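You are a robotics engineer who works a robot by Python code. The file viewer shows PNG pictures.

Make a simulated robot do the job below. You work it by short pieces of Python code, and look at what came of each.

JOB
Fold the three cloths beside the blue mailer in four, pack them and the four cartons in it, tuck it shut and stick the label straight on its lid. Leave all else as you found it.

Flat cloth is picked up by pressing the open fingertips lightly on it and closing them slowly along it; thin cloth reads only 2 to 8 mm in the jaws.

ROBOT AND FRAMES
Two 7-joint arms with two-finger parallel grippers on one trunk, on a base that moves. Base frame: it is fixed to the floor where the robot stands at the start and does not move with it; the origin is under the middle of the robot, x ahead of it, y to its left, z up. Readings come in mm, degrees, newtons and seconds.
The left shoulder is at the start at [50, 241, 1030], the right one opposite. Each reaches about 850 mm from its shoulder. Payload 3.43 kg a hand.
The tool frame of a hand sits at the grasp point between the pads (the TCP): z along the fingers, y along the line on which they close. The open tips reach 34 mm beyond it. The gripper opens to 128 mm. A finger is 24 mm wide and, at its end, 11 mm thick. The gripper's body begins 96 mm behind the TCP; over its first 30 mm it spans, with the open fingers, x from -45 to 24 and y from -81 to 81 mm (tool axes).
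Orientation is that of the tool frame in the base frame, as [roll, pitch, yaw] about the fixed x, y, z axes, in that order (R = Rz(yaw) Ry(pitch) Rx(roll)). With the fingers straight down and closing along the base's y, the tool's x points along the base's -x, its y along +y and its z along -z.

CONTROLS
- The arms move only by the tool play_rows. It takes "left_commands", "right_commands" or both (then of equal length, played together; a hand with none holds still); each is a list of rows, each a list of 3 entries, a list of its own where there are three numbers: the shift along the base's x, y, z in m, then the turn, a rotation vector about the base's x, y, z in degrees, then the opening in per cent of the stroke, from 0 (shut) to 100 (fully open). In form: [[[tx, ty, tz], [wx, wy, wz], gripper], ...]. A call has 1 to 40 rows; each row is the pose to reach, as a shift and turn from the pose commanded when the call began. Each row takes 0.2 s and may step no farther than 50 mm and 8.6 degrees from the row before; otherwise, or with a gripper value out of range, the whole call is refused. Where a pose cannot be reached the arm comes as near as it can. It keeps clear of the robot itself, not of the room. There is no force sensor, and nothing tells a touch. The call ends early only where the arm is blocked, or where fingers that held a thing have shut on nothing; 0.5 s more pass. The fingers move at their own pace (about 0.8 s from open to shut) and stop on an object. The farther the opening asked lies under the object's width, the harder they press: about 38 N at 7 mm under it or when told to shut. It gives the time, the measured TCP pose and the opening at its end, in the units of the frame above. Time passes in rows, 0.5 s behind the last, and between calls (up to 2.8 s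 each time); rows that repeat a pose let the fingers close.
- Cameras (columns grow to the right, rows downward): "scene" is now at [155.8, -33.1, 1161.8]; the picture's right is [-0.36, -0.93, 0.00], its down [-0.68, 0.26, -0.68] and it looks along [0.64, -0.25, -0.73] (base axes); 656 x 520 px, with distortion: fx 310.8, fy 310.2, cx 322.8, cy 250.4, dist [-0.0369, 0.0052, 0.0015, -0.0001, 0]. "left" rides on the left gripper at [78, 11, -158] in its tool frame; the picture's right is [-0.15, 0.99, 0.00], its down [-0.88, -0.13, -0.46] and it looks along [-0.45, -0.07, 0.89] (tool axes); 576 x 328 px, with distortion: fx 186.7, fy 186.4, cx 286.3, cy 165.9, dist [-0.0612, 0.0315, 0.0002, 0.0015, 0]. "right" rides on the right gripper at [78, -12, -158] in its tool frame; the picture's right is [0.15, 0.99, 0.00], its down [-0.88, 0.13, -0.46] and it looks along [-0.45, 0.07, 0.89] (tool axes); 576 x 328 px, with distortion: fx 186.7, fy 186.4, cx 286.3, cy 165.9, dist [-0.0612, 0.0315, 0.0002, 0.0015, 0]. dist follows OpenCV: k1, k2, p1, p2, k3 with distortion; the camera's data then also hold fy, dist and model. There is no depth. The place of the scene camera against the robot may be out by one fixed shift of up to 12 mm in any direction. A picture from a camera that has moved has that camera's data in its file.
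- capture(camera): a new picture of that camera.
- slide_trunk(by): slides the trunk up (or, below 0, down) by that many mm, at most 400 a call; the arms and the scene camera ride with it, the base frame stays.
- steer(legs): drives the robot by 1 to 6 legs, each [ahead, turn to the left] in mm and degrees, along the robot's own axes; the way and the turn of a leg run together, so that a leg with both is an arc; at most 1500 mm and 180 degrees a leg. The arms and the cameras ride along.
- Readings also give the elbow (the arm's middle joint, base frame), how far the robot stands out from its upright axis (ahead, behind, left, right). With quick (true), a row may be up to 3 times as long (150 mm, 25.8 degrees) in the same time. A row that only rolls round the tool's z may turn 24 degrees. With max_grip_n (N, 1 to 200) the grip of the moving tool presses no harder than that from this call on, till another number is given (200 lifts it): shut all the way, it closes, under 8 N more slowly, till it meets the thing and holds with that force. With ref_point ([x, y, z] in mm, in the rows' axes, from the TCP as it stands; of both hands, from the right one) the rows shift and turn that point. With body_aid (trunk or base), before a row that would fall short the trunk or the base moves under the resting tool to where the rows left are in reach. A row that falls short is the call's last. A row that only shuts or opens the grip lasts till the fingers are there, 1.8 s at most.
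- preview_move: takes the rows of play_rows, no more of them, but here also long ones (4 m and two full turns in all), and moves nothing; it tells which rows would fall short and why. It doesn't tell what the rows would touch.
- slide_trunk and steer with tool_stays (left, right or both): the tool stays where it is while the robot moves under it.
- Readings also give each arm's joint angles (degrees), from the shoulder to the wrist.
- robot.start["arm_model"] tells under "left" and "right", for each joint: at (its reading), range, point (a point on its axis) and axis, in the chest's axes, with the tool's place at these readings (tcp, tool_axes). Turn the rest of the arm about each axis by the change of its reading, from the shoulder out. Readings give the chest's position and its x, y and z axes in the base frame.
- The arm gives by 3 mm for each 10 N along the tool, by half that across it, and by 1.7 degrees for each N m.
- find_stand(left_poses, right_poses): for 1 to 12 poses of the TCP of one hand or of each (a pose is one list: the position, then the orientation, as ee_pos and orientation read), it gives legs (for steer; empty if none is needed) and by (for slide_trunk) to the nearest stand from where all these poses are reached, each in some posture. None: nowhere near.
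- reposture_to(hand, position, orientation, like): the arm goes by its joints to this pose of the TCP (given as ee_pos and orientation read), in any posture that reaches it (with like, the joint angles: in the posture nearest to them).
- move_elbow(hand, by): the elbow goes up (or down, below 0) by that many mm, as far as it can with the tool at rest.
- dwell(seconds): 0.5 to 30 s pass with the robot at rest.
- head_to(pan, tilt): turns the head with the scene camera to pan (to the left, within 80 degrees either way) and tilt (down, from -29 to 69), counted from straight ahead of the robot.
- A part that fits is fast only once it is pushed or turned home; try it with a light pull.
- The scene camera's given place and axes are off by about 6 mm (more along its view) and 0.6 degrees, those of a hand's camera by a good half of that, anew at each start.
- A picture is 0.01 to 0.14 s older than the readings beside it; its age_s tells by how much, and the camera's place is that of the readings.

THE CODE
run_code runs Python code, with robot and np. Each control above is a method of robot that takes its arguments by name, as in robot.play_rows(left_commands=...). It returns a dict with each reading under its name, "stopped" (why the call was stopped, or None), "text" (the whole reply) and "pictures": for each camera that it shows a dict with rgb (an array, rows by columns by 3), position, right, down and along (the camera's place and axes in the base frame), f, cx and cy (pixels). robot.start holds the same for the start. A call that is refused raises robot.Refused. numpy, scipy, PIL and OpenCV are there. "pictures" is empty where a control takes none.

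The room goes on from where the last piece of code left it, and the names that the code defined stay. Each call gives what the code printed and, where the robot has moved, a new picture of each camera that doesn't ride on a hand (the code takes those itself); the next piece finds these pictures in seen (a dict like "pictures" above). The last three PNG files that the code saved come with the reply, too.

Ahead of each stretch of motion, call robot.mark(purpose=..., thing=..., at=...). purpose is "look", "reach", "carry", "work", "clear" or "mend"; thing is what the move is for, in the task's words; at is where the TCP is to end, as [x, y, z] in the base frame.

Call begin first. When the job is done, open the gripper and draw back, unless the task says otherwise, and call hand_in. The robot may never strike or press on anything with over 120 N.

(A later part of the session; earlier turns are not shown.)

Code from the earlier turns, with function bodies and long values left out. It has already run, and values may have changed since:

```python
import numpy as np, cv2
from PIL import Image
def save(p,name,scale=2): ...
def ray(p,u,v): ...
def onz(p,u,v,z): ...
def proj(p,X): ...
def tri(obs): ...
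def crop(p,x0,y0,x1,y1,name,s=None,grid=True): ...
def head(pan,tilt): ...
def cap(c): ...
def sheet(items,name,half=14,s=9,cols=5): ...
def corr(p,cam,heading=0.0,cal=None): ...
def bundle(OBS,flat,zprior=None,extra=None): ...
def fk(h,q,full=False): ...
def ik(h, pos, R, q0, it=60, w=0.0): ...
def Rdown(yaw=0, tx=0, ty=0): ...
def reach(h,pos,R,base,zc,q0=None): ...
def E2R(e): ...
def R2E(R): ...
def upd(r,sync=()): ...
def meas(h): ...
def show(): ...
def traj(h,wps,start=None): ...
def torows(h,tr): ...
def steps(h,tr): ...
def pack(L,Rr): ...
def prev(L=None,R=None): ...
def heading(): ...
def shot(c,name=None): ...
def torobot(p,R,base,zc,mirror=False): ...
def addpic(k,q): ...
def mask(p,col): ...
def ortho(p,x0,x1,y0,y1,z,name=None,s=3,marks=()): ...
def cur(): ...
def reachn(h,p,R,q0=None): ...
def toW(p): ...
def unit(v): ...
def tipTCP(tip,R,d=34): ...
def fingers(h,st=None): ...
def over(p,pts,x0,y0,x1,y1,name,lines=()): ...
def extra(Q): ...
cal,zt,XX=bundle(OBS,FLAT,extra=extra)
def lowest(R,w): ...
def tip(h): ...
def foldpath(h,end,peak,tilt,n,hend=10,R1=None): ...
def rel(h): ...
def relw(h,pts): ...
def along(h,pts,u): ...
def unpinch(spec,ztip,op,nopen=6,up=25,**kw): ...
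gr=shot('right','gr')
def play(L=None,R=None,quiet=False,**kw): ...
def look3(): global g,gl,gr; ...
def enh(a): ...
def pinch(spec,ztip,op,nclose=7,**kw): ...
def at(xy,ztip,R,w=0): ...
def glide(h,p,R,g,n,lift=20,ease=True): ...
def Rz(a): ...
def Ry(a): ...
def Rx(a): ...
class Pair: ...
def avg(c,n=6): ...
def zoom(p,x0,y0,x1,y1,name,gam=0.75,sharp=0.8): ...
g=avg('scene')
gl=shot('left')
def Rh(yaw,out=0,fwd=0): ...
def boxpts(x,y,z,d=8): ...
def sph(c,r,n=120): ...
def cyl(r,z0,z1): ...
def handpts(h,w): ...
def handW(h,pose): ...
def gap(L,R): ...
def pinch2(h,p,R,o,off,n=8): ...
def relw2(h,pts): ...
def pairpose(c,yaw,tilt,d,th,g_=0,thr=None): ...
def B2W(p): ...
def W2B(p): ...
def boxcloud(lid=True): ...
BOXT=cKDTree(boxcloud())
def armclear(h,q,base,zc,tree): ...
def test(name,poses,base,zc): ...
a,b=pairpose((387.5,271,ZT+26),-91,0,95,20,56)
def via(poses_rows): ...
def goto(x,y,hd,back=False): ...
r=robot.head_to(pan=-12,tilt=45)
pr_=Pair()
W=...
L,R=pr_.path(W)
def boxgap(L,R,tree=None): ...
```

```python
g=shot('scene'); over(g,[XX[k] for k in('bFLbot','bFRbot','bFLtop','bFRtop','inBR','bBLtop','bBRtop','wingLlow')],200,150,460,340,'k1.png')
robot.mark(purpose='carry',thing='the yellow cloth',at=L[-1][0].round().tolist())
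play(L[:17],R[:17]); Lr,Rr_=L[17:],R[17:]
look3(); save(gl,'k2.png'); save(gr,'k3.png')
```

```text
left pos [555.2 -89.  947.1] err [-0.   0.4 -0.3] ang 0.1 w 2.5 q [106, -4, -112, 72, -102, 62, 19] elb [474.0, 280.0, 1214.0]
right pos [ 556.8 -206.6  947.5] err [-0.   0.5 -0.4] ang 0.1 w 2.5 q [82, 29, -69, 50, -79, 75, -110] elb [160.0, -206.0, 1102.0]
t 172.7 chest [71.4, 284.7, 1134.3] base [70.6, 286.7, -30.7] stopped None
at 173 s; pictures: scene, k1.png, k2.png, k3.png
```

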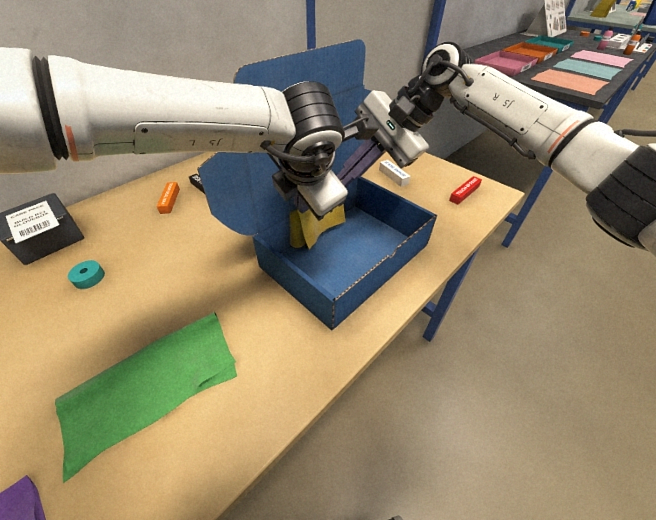

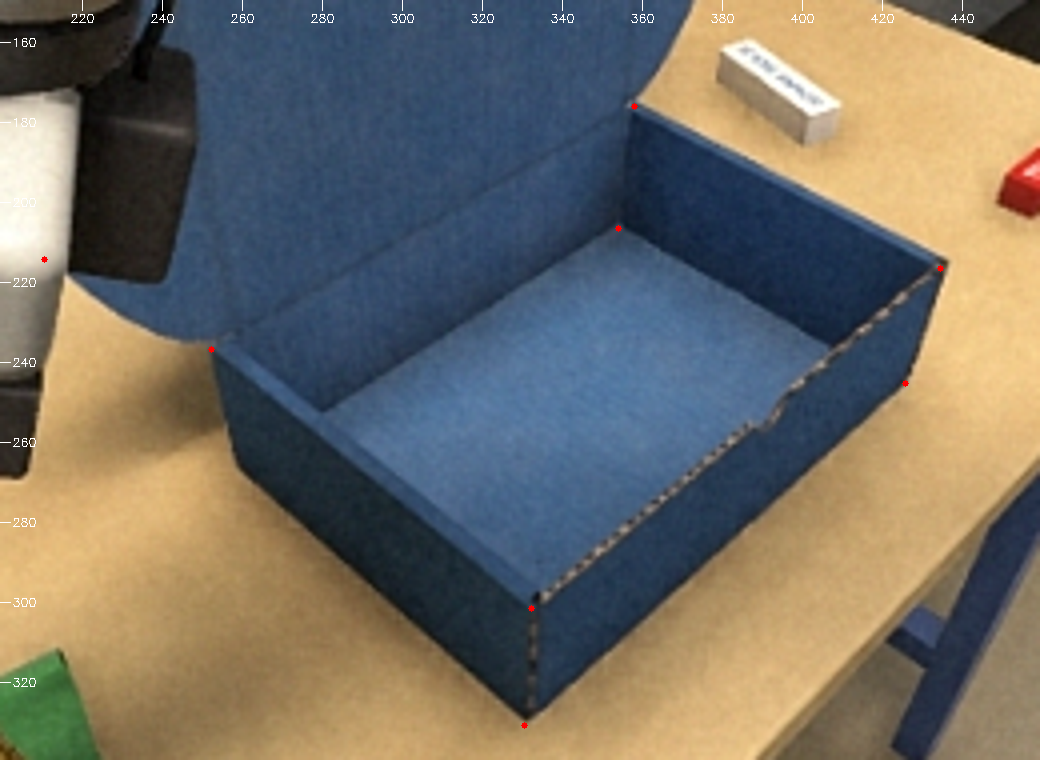

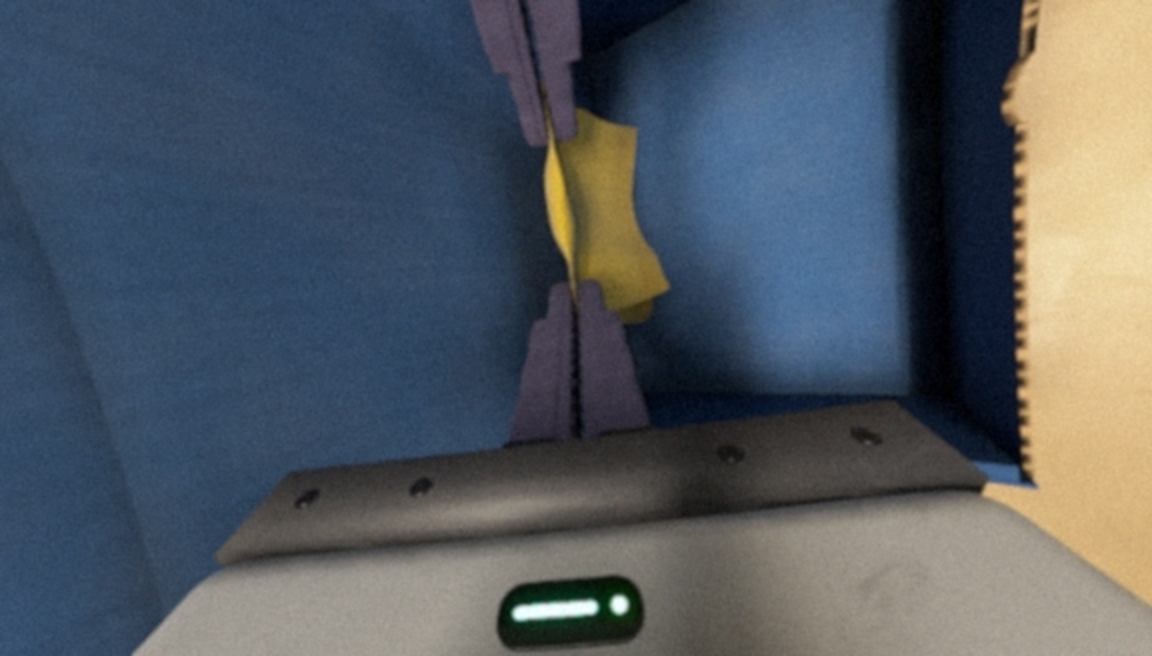

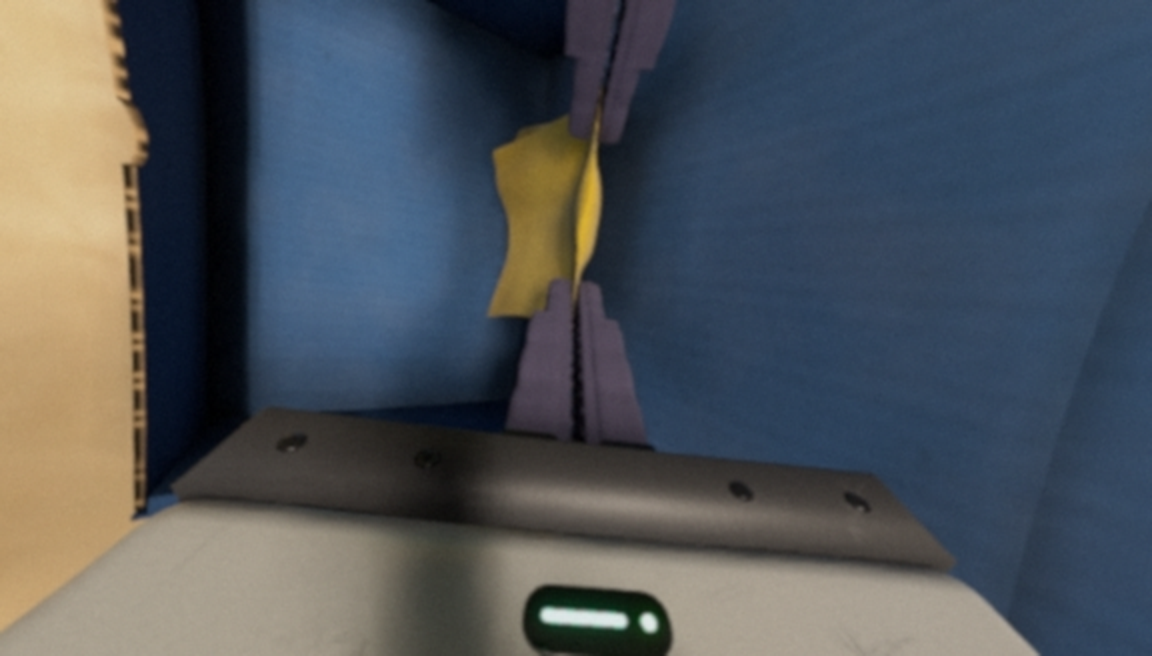

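```python
print(tri([(gl,334.3,146),(gr,246.3,75.3)]),tri([(gl,318,63.3),(gr,243.5,158)]),tri([(gl,323,159),(gr,259,65)]))
print(tip('left'),tip('right'))
```

```text
(array([559.2, -93.9, 802.9]), [0.2, 0.2]) (array([ 566. , -220.4,  815.7]), [0.5, 0.5]) (array([575.8, -75.5, 811.3]), [1.3, 1.3])
[ 571.32545067 -100.76029128  919.74019238] [ 572.67454933 -195.23970872  920.25980762]
at 173 s; pictures: none, as the robot has not moved
```

```python
pr_=Pair(-30)
W=[(552,-148,110,1,-30,2),(528,-148,84,1,-30,2),(500,-148,48,1,-28,3),(472,-148,15,1,-25,4)]
L,R=pr_.path(W); print(*boxgap(L,R),sep='\n')
play(L,R); look3(); zoom(gl,150,0,420,220,'k1.png'); zoom(gr,160,0,430,220,'k2.png')
```

```text
[26, 37, 49, 59, 48, 39, 34, 30, 27, 22, 15]
[27, 37, 49, 59, 48, 40, 35, 31, 27, 21, 14]
left pos [457.1 -88.9 844.2] err [-0.4  0.5  0.5] ang 0.2 w 2.5 q [99, -11, -117, 78, -110, 60, 37] elb [455.0, 247.1, 1171.0]
right pos [ 459.8 -207.   845.3] err [0.3 0.2 1.1] ang 0.3 w 2.5 q [69, 46, -71, 72, -80, 68, -107] elb [71.0, -238.0, 1056.0]
t 175.5 chest [71.3, 284.9, 1134.4] base [70.6, 286.7, -30.7] stopped None
at 175 s; pictures: scene, k1.png, k2.png
```

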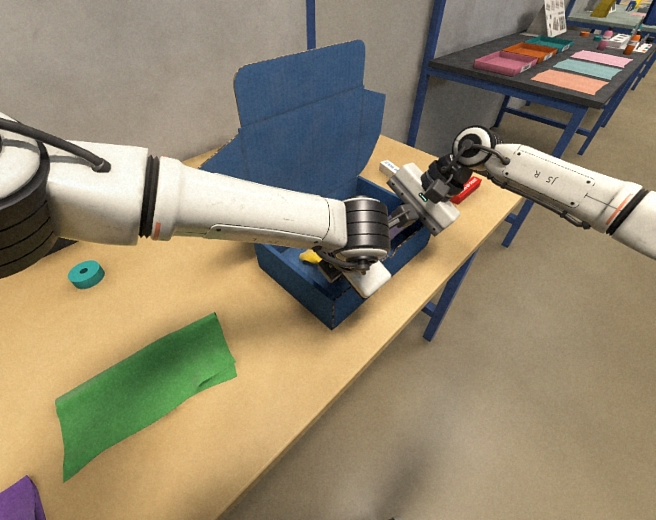

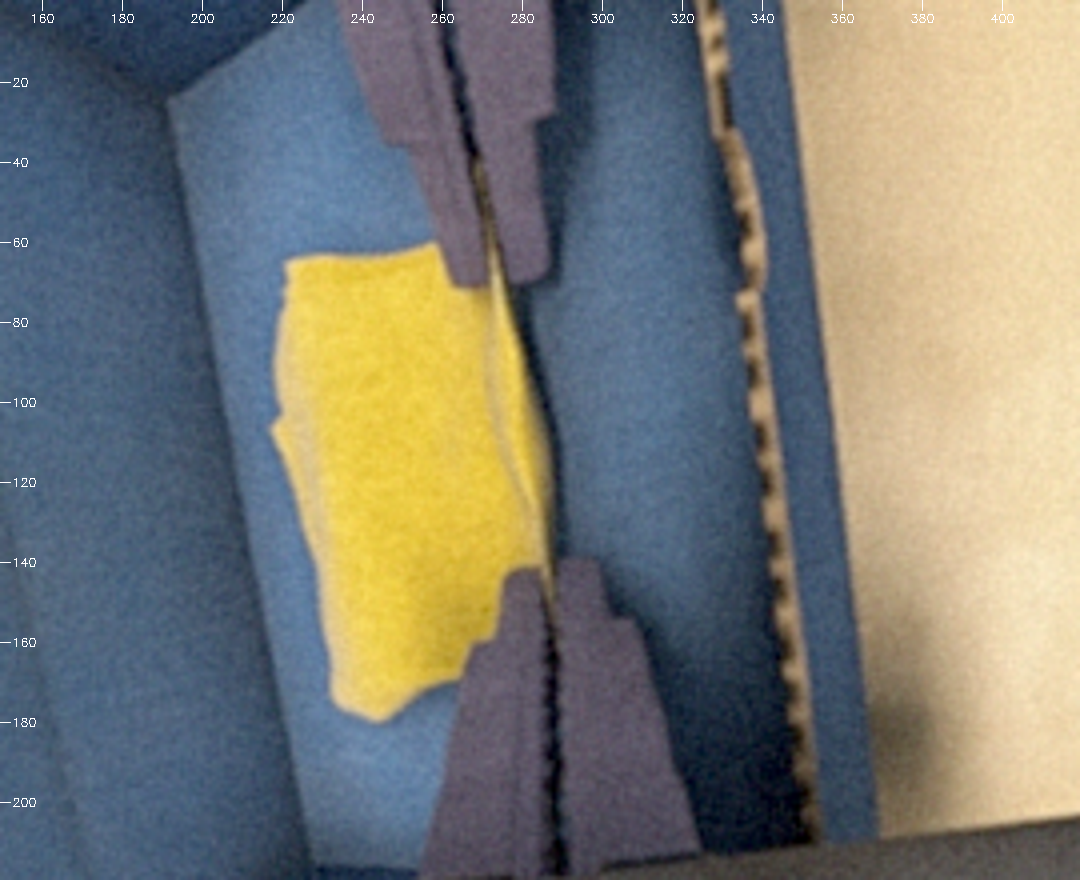

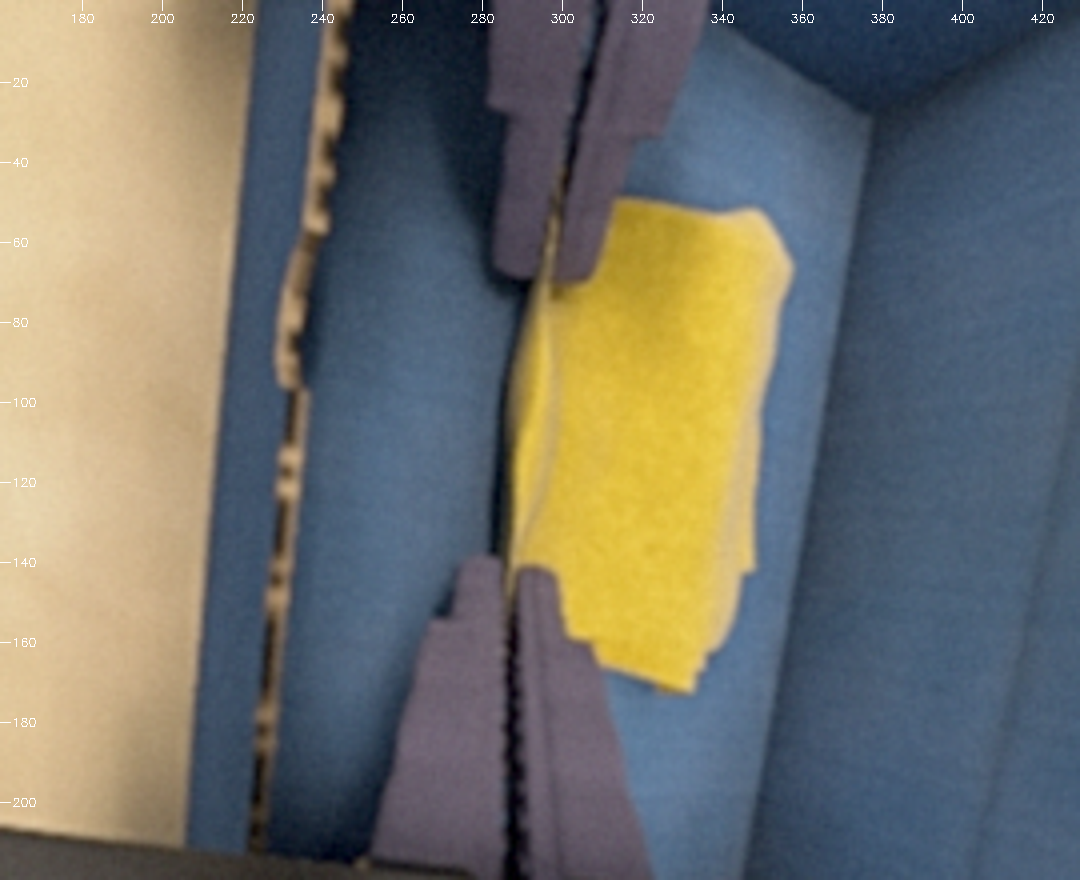

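```python
gl=avg('left');gr=avg('right')
Image.fromarray(np.hstack([enh(ortho(gl,440,620,-240,-60,808,s=4)),enh(ortho(gr,440,620,-240,-60,808,s=4))])).save('k1.png')
print(tri([(gl,221,64.5),(gr,333,172.3)]),tri([(gl,217.3,106),(gr,347.7,142.5)]),tri([(gl,232.5,174.5),(gr,357.5,66)]),tri([(gl,244,179.5),(gr,349,51.5)]),tri([(gl,219,85),(gr,339,161)]))
zoom(gl,200,50,300,190,'k2.png',sharp=1.5); zoom(gr,285,40,375,180,'k3.png',sharp=1.5)
```

```text
(array([ 548.6, -216.5,  817.4]), [0.4, 0.4]) (array([ 580.9, -173.7,  802.8]), [0.0, 0.0]) (array([560.3, -76.5, 815.7]), [0.1, 0.1]) (array([534.1, -70.9, 824.1]), [0.0, 0.0]) (array([ 574.8, -202.1,  798.9]), [0.2, 0.2])
at 175 s; pictures: k1.png, k2.png, k3.png
```

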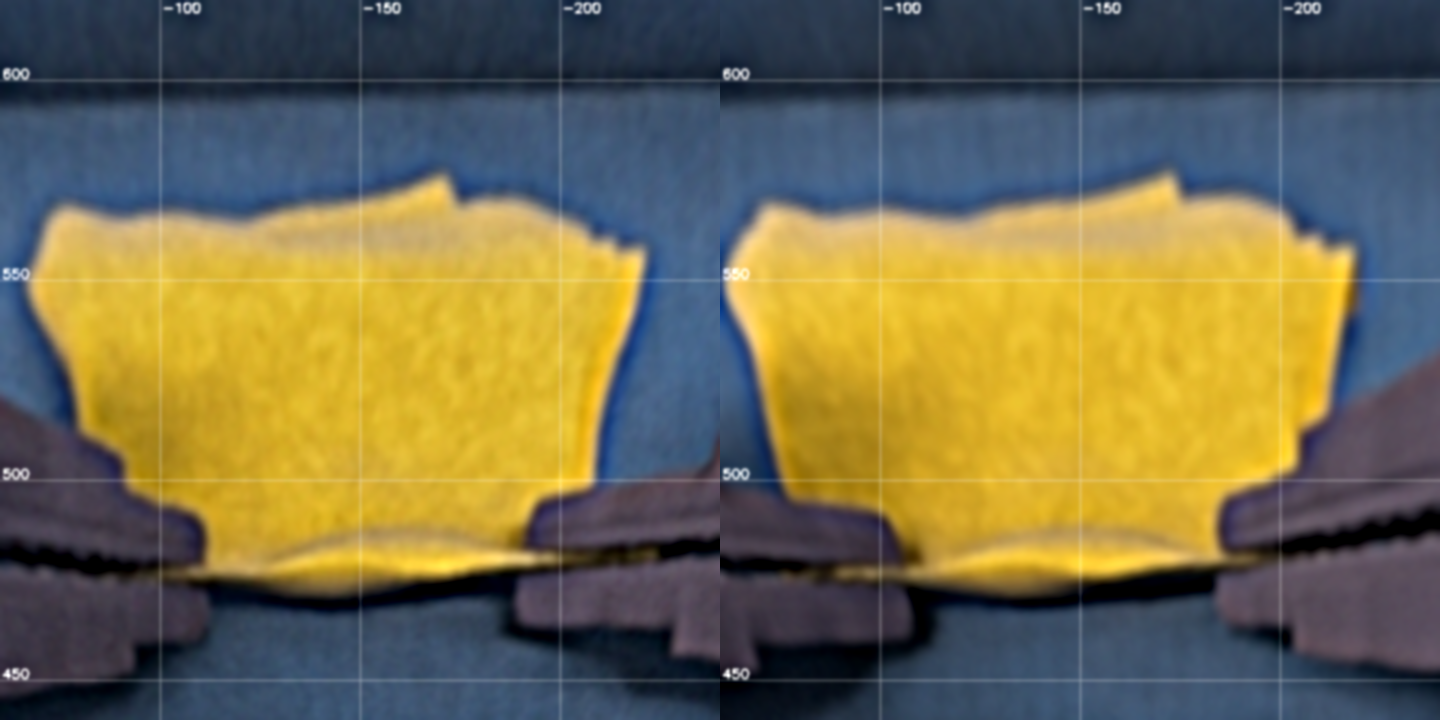

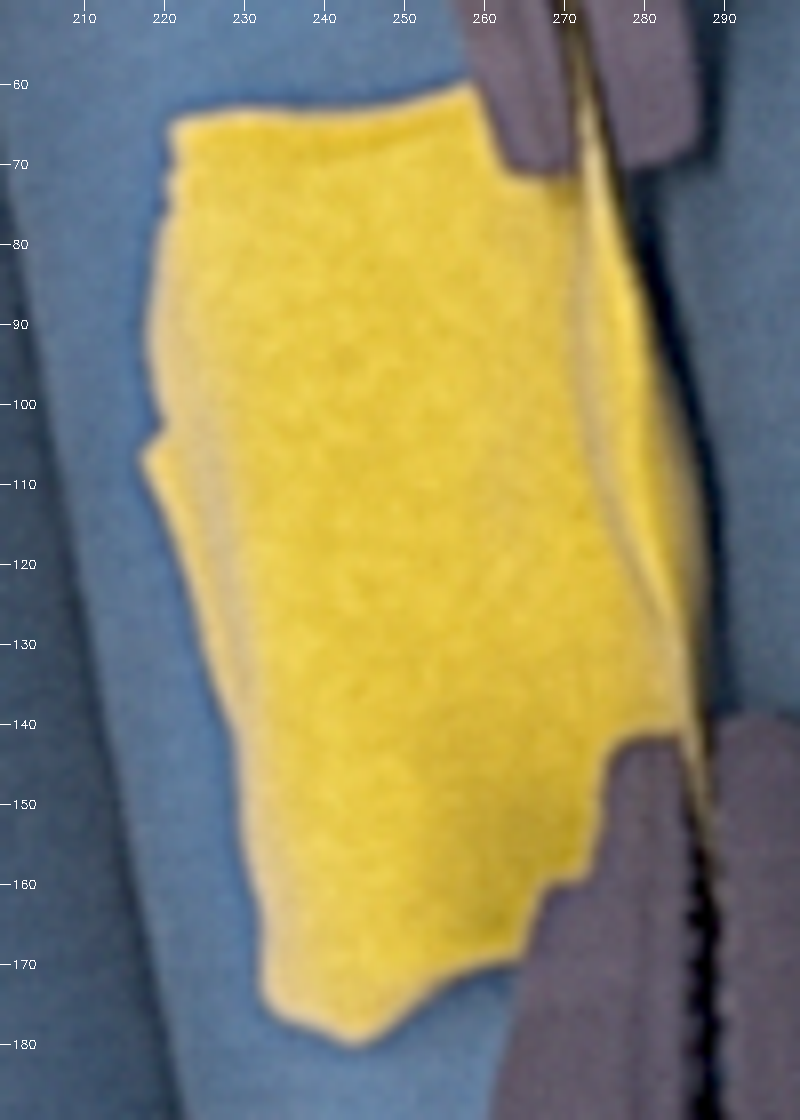

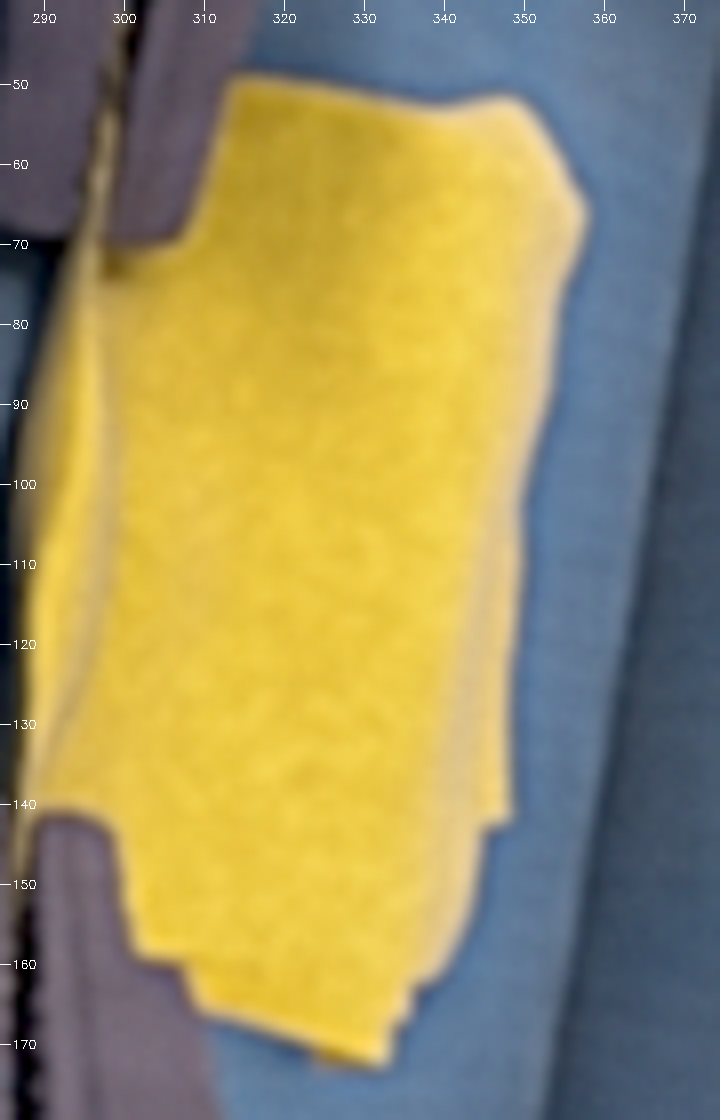

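```python
pr_=Pair(-25)
W=[(500,-150,55,1,-28,2),(550,-150,120,1,-32,3),(580,-150,148,1,-34,3)]
L,R=pr_.path(W); print(*boxgap(L,R),sep='\n')
robot.mark(purpose='mend',thing='the yellow cloth',at=L[-1][0].round().tolist())
play(L,R); gl=avg('left');gr=avg('right'); g=avg('scene'); zoom(gl,250,30,370,190,'k1.png'); zoom(gr,210,30,330,190,'k2.png'); zoom(g,260,160,380,280,'k3.png')
```

```text
[31, 40, 55, 54, 39, 27, 17, 9]
[31, 41, 55, 55, 40, 28, 18, 10]
left pos [561.3 -91.6 974.4] err [ 0.1 -0.1  0.1] ang 0.2 w 2.5 q [109, -5, -112, 71, -103, 64, 18] elb [467.0, 278.0, 1227.0]
right pos [ 562.5 -209.4  974.4] err [-0.6 -0.2 -0.3] ang 0.1 w 2.5 q [82, 30, -66, 52, -79, 74, -111] elb [155.0, -210.0, 1106.0]
t 178.1 chest [71.4, 284.6, 1134.4] base [70.6, 286.7, -30.7] stopped None
at 178 s; pictures: scene, k1.png, k2.png, k3.png
```

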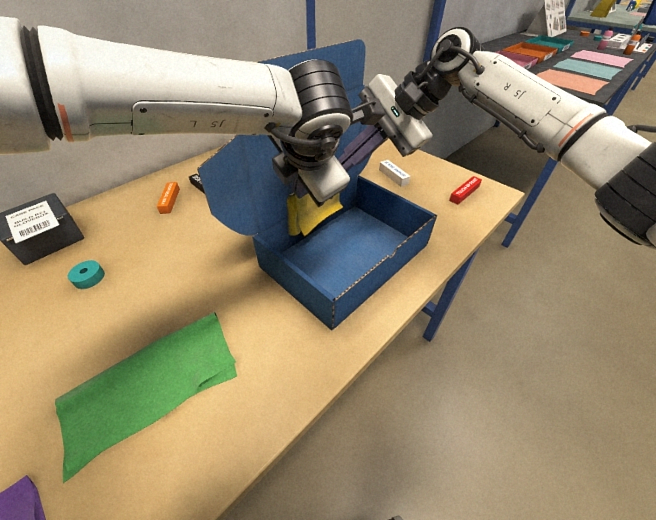

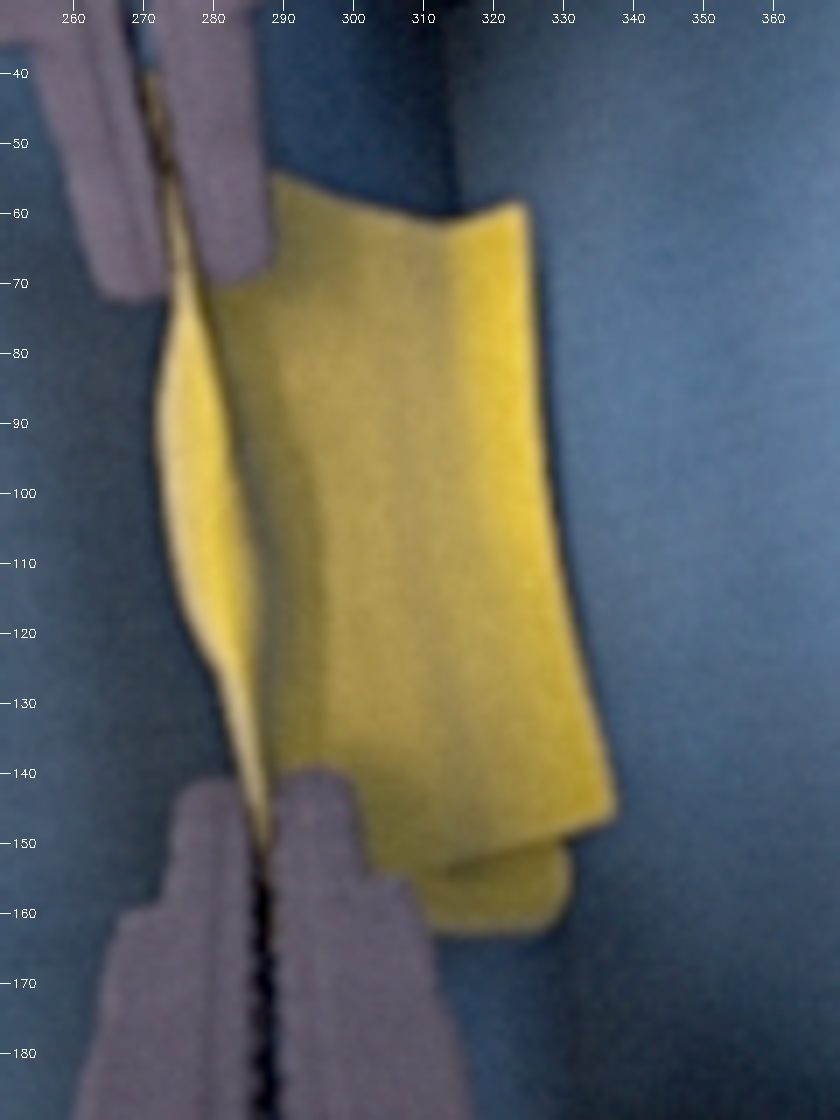

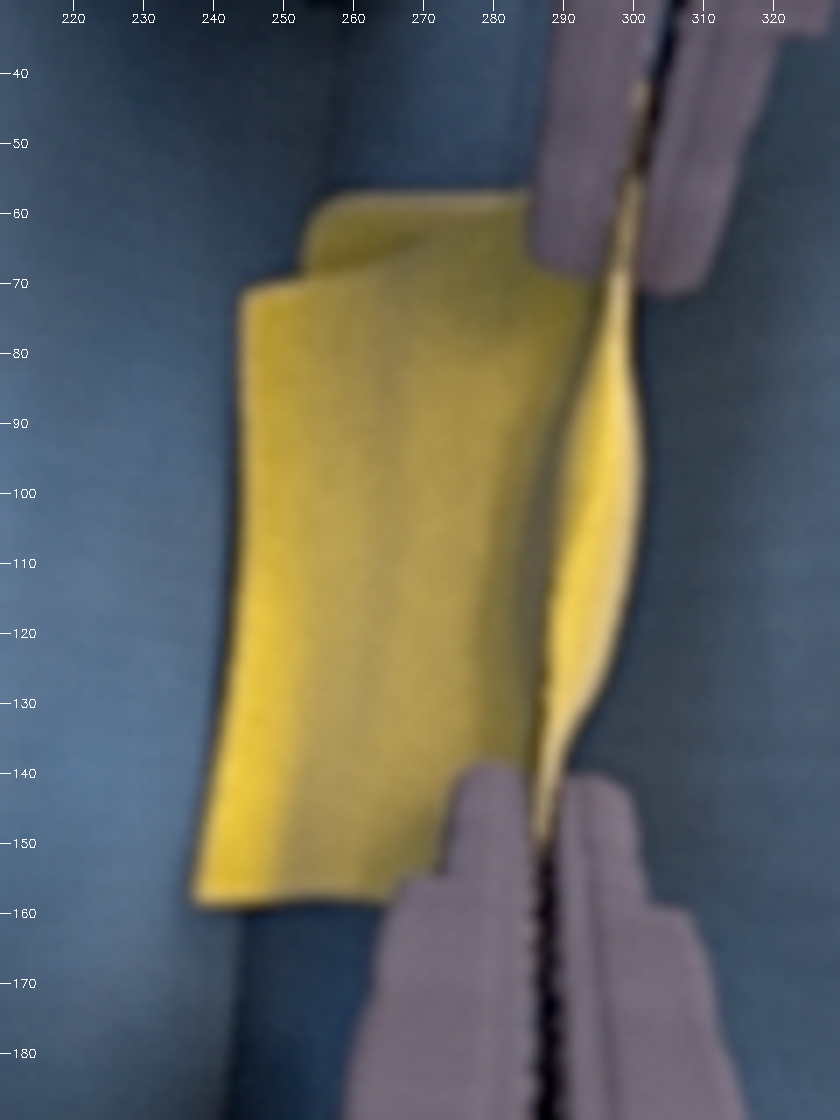

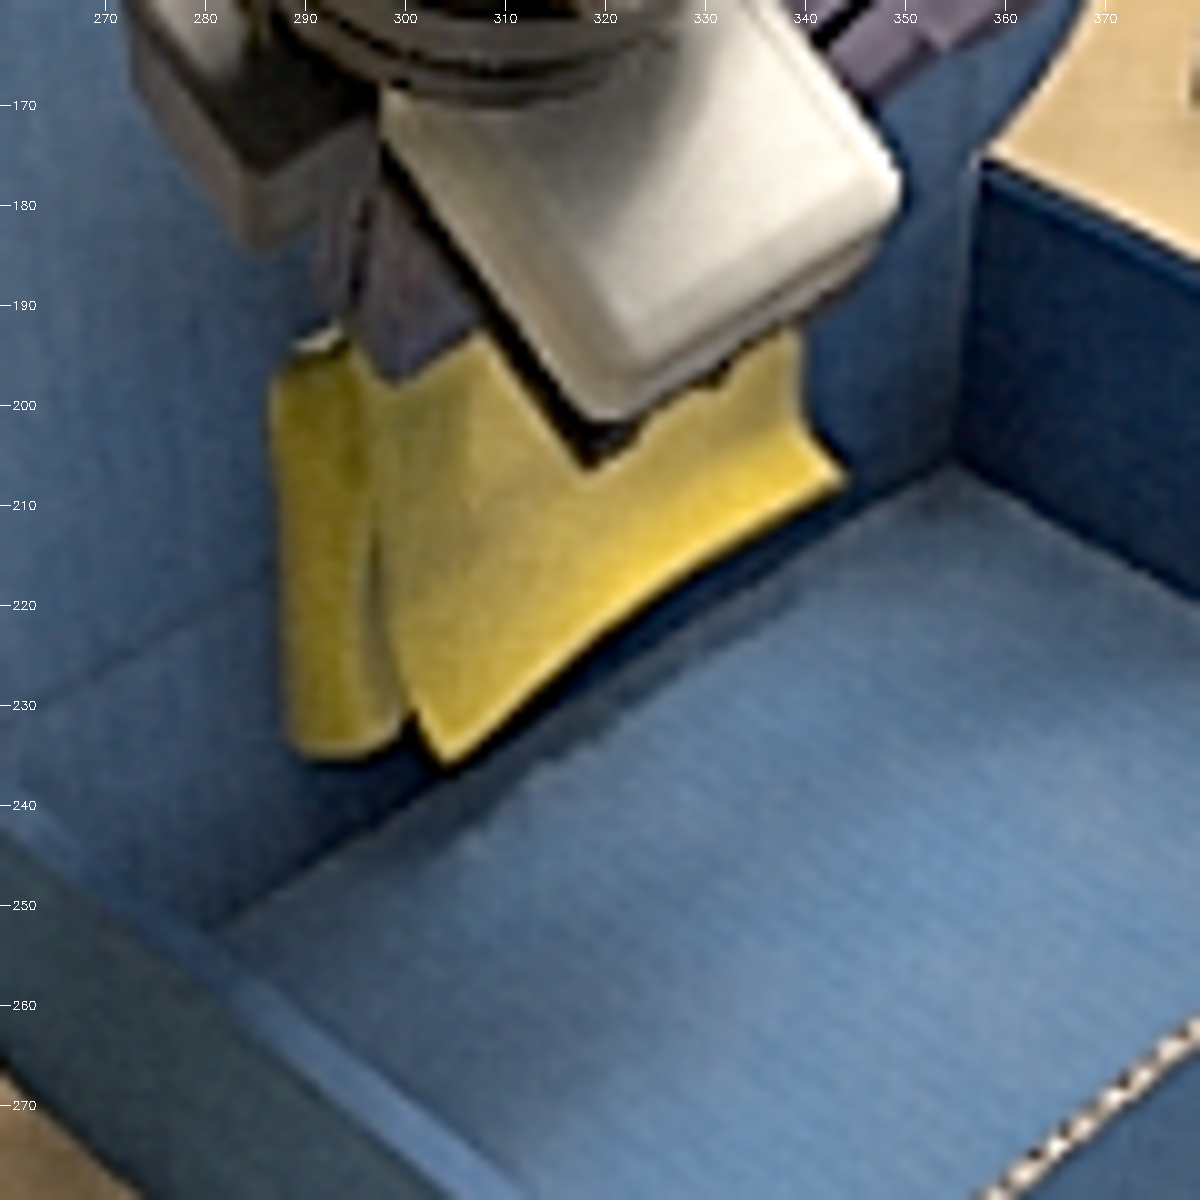

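```python
pr_=Pair(-34)
W=[(505,-150,150,1,-20,3),(440,-150,138,1,-8,3),(436,-150,120,1,-8,2),(456,-150,106,1,-10,2),(482,-150,82,1,-13,2),(518,-150,44,1,-18,3),(545,-150,14,1,-22,3)]
L,R=pr_.path(W); print(*boxgap(L,R),sep='\n')
robot.mark(purpose='carry',thing='the yellow cloth',at=L[-1][0].round().tolist())
play(L,R); gl=avg('left',3);gr=avg('right',3)
Image.fromarray(np.hstack([enh(ortho(gl,400,610,-240,-60,806,s=4)),enh(ortho(gr,400,610,-240,-60,806,s=4))])).save('k1.png'); save(gl,'k2.png')
```

```text
[34, 48, 61, 75, 66, 54, 45, 37, 37, 45, 54, 59, 59, 51, 44, 33, 24, 19]
[36, 50, 63, 78, 66, 54, 45, 37, 37, 45, 54, 58, 61, 53, 44, 33, 27, 27]
left pos [532.5 -91.  844.6] err [0.5 0.4 1.2] ang 0.3 w 2.5 q [96, -5, -115, 68, -104, 55, 21] elb [477.0, 269.0, 1155.0]
right pos [ 533.8 -209.3  843.7] err [-0.3 -0.2 -0.1] ang 0.2 w 2.5 q [76, 27, -73, 44, -80, 74, -114] elb [167.0, -195.0, 1067.0]
t 182.4 chest [71.4, 284.7, 1132.9] base [70.6, 286.7, -30.7] stopped None
at 182 s; pictures: scene, k1.png, k2.png
```

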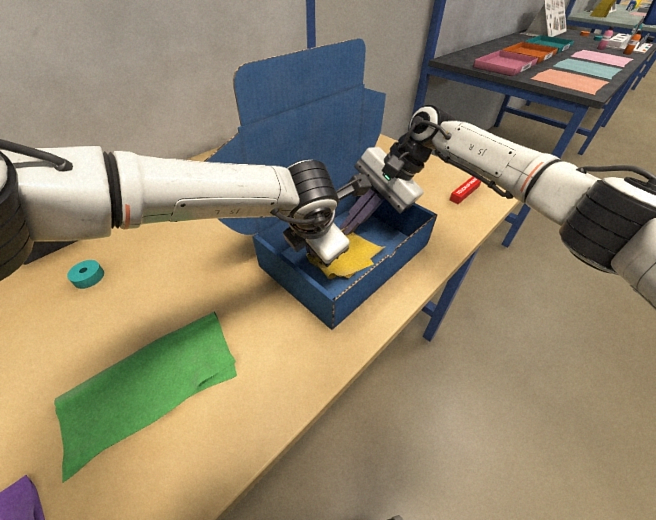

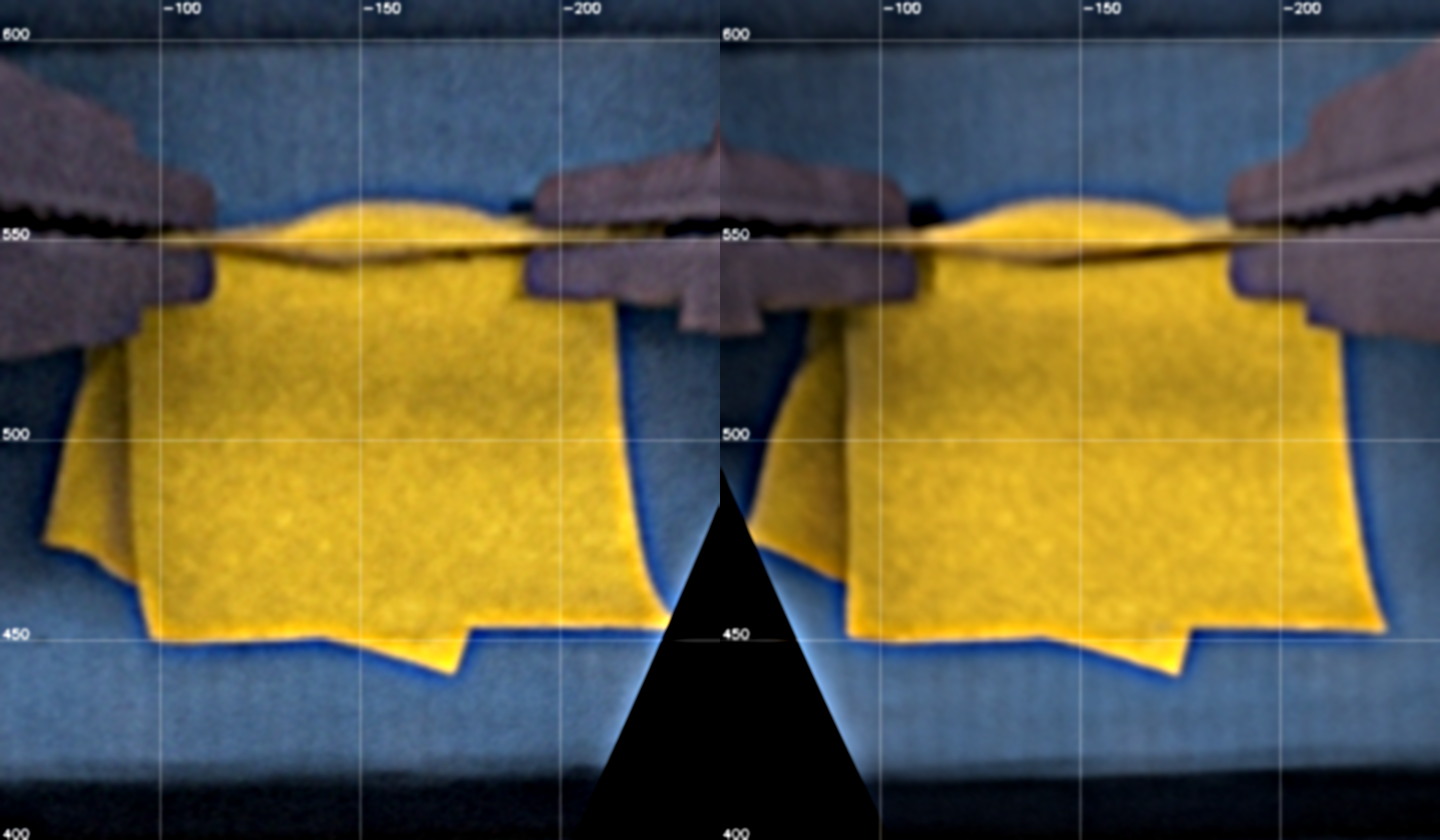

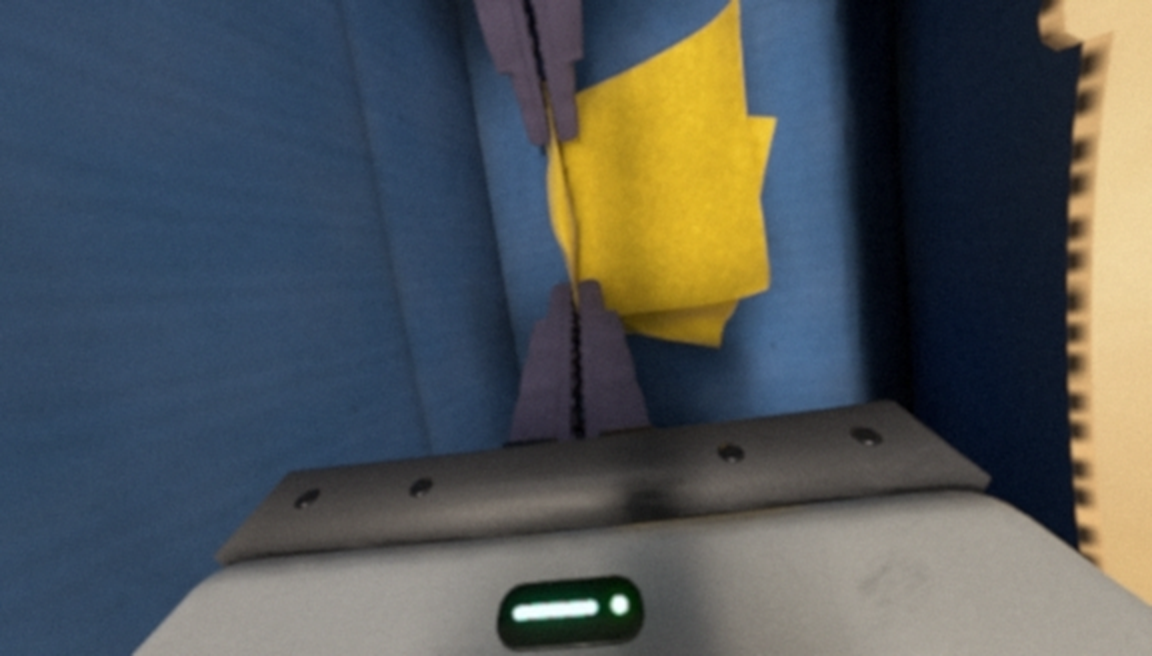

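```python
print(tri([(gl,360,173),(gr,*proj(gr,[475,-69,806])[0])]))
pr_=Pair(-22)
L,R=pr_.path([(563,-150,14,1,-28,3)]); print(*boxgap(L,R),sep='\n')
play(L,R); gl=avg('left',4);gr=avg('right',4); g=avg('scene',4)
Image.fromarray(np.hstack([enh(ortho(gl,400,610,-240,-60,806,s=4)),enh(ortho(gr,400,610,-240,-60,806,s=4))])).save('k1.png'); zoom(gl,260,0,410,190,'k2.png',sharp=1.5); zoom(g,290,210,400,300,'k3.png')
```

```text
(array([473.9, -72.1, 811. ]), [0.6, 0.6])
[17, 16, 14]
[26, 24, 22]
left pos [547.2 -91.1 842.2] err [0.2 0.3 0.2] ang 0.2 w 2.5 q [96, -7, -118, 68, -109, 56, 25] elb [471.0, 262.0, 1155.0]
right pos [ 548.5 -209.4  842.7] err [-0.5 -0.2  0.3] ang 0.2 w 2.5 q [74, 27, -71, 45, -79, 69, -117] elb [161.9, -196.0, 1059.0]
t 183.5 chest [71.3, 284.7, 1132.9] base [70.6, 286.7, -30.7] stopped None
at 184 s; pictures: scene, k1.png, k2.png, k3.png
```

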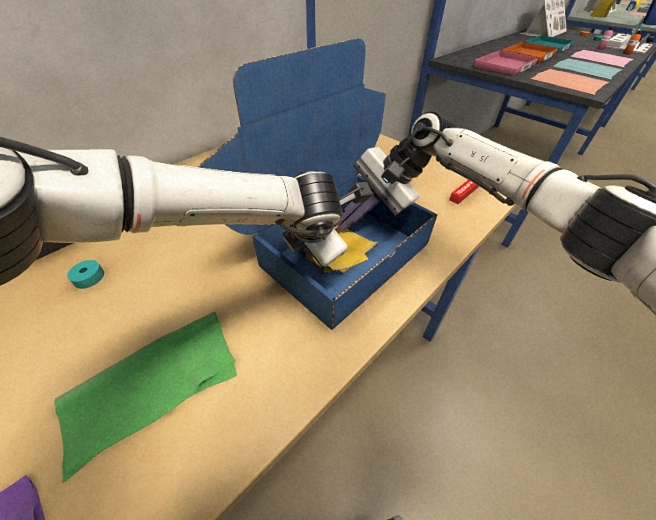

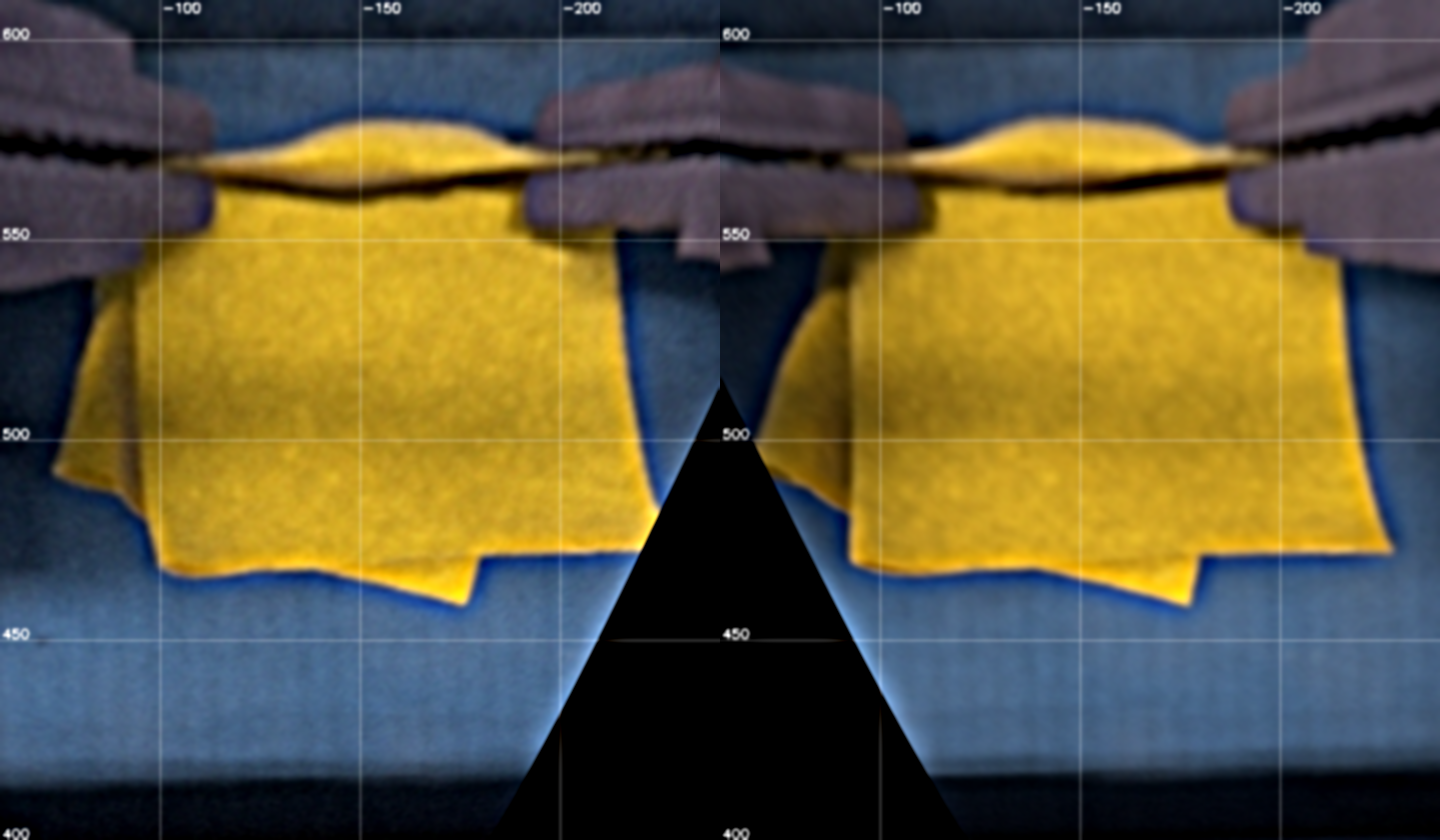

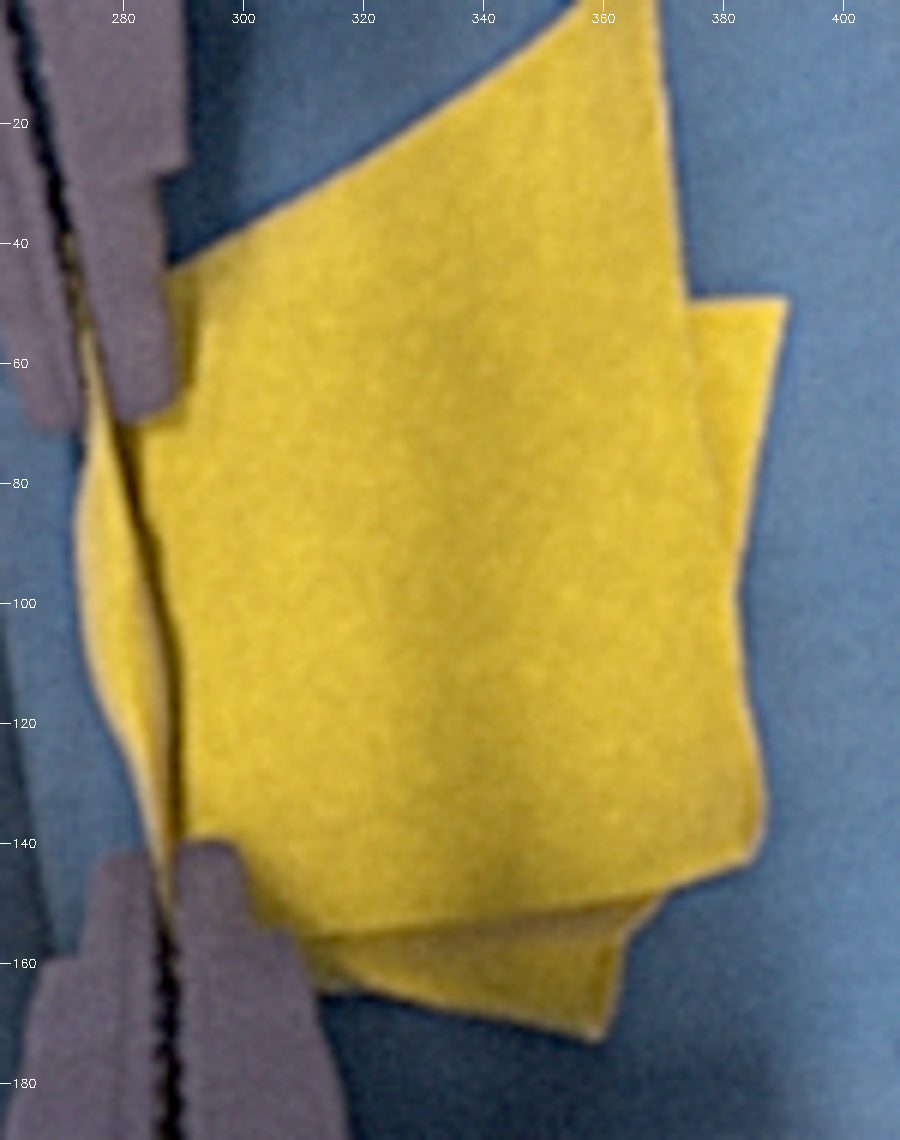

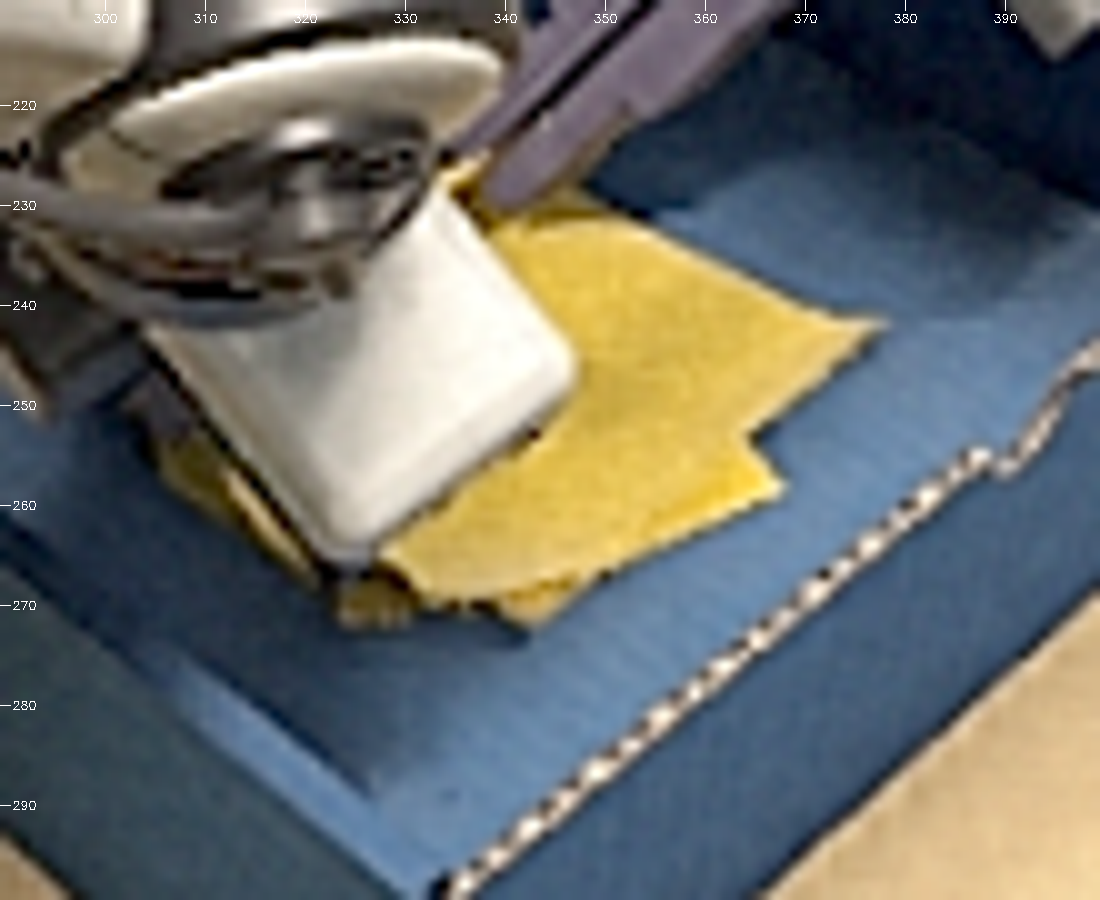

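```python
pr_=Pair(-28)
L,R=pr_.path([(564,-150,14,1,-29,2,14),(571,-150,14,1,-32,1,14),(578,-150,16,1,-34,2,14),(577,-150,45,1,-34,2,16),(520,-150,110,1,-18,4,20)]); print(*boxgap(L,R),sep='\n')
robot.mark(purpose='clear',thing='the yellow cloth',at=L[-1][0].round().tolist())
if min(map(min,boxgap(L,R)))>=3:
    play(L,R); gl=avg('left',4);gr=avg('right',4); g=avg('scene',4)
    Image.fromarray(np.hstack([enh(ortho(gl,400,610,-240,-60,806,s=4)),enh(ortho(gr,400,610,-240,-60,806,s=4))])).save('k1.png'); zoom(gl,200,0,410,190,'k2.png',sharp=1.5); zoom(g,280,190,400,300,'k3.png')
```

```text
[14, 13, 11, 8, 5, 5, 6, 10, 21, 35, 42]
[22, 19, 13, 8, 6, 6, 6, 11, 22, 36, 44]
left pos [509.4 -91.  940.5] err [0.3 0.4 0.3] ang 0.2 w 21.0 q [105, -3, -107, 71, -93, 63, 16] elb [477.0, 281.0, 1206.0]
right pos [ 510.9 -209.2  940.4] err [-0.2 -0.1 -0.2] ang 0.3 w 19.5 q [85, 30, -73, 50, -79, 86, -106] elb [157.0, -209.0, 1114.0]
t 186.4 chest [71.4, 284.6, 1134.0] base [70.6, 286.7, -30.7] stopped None
at 186 s; pictures: scene, k1.png, k2.png, k3.png
```

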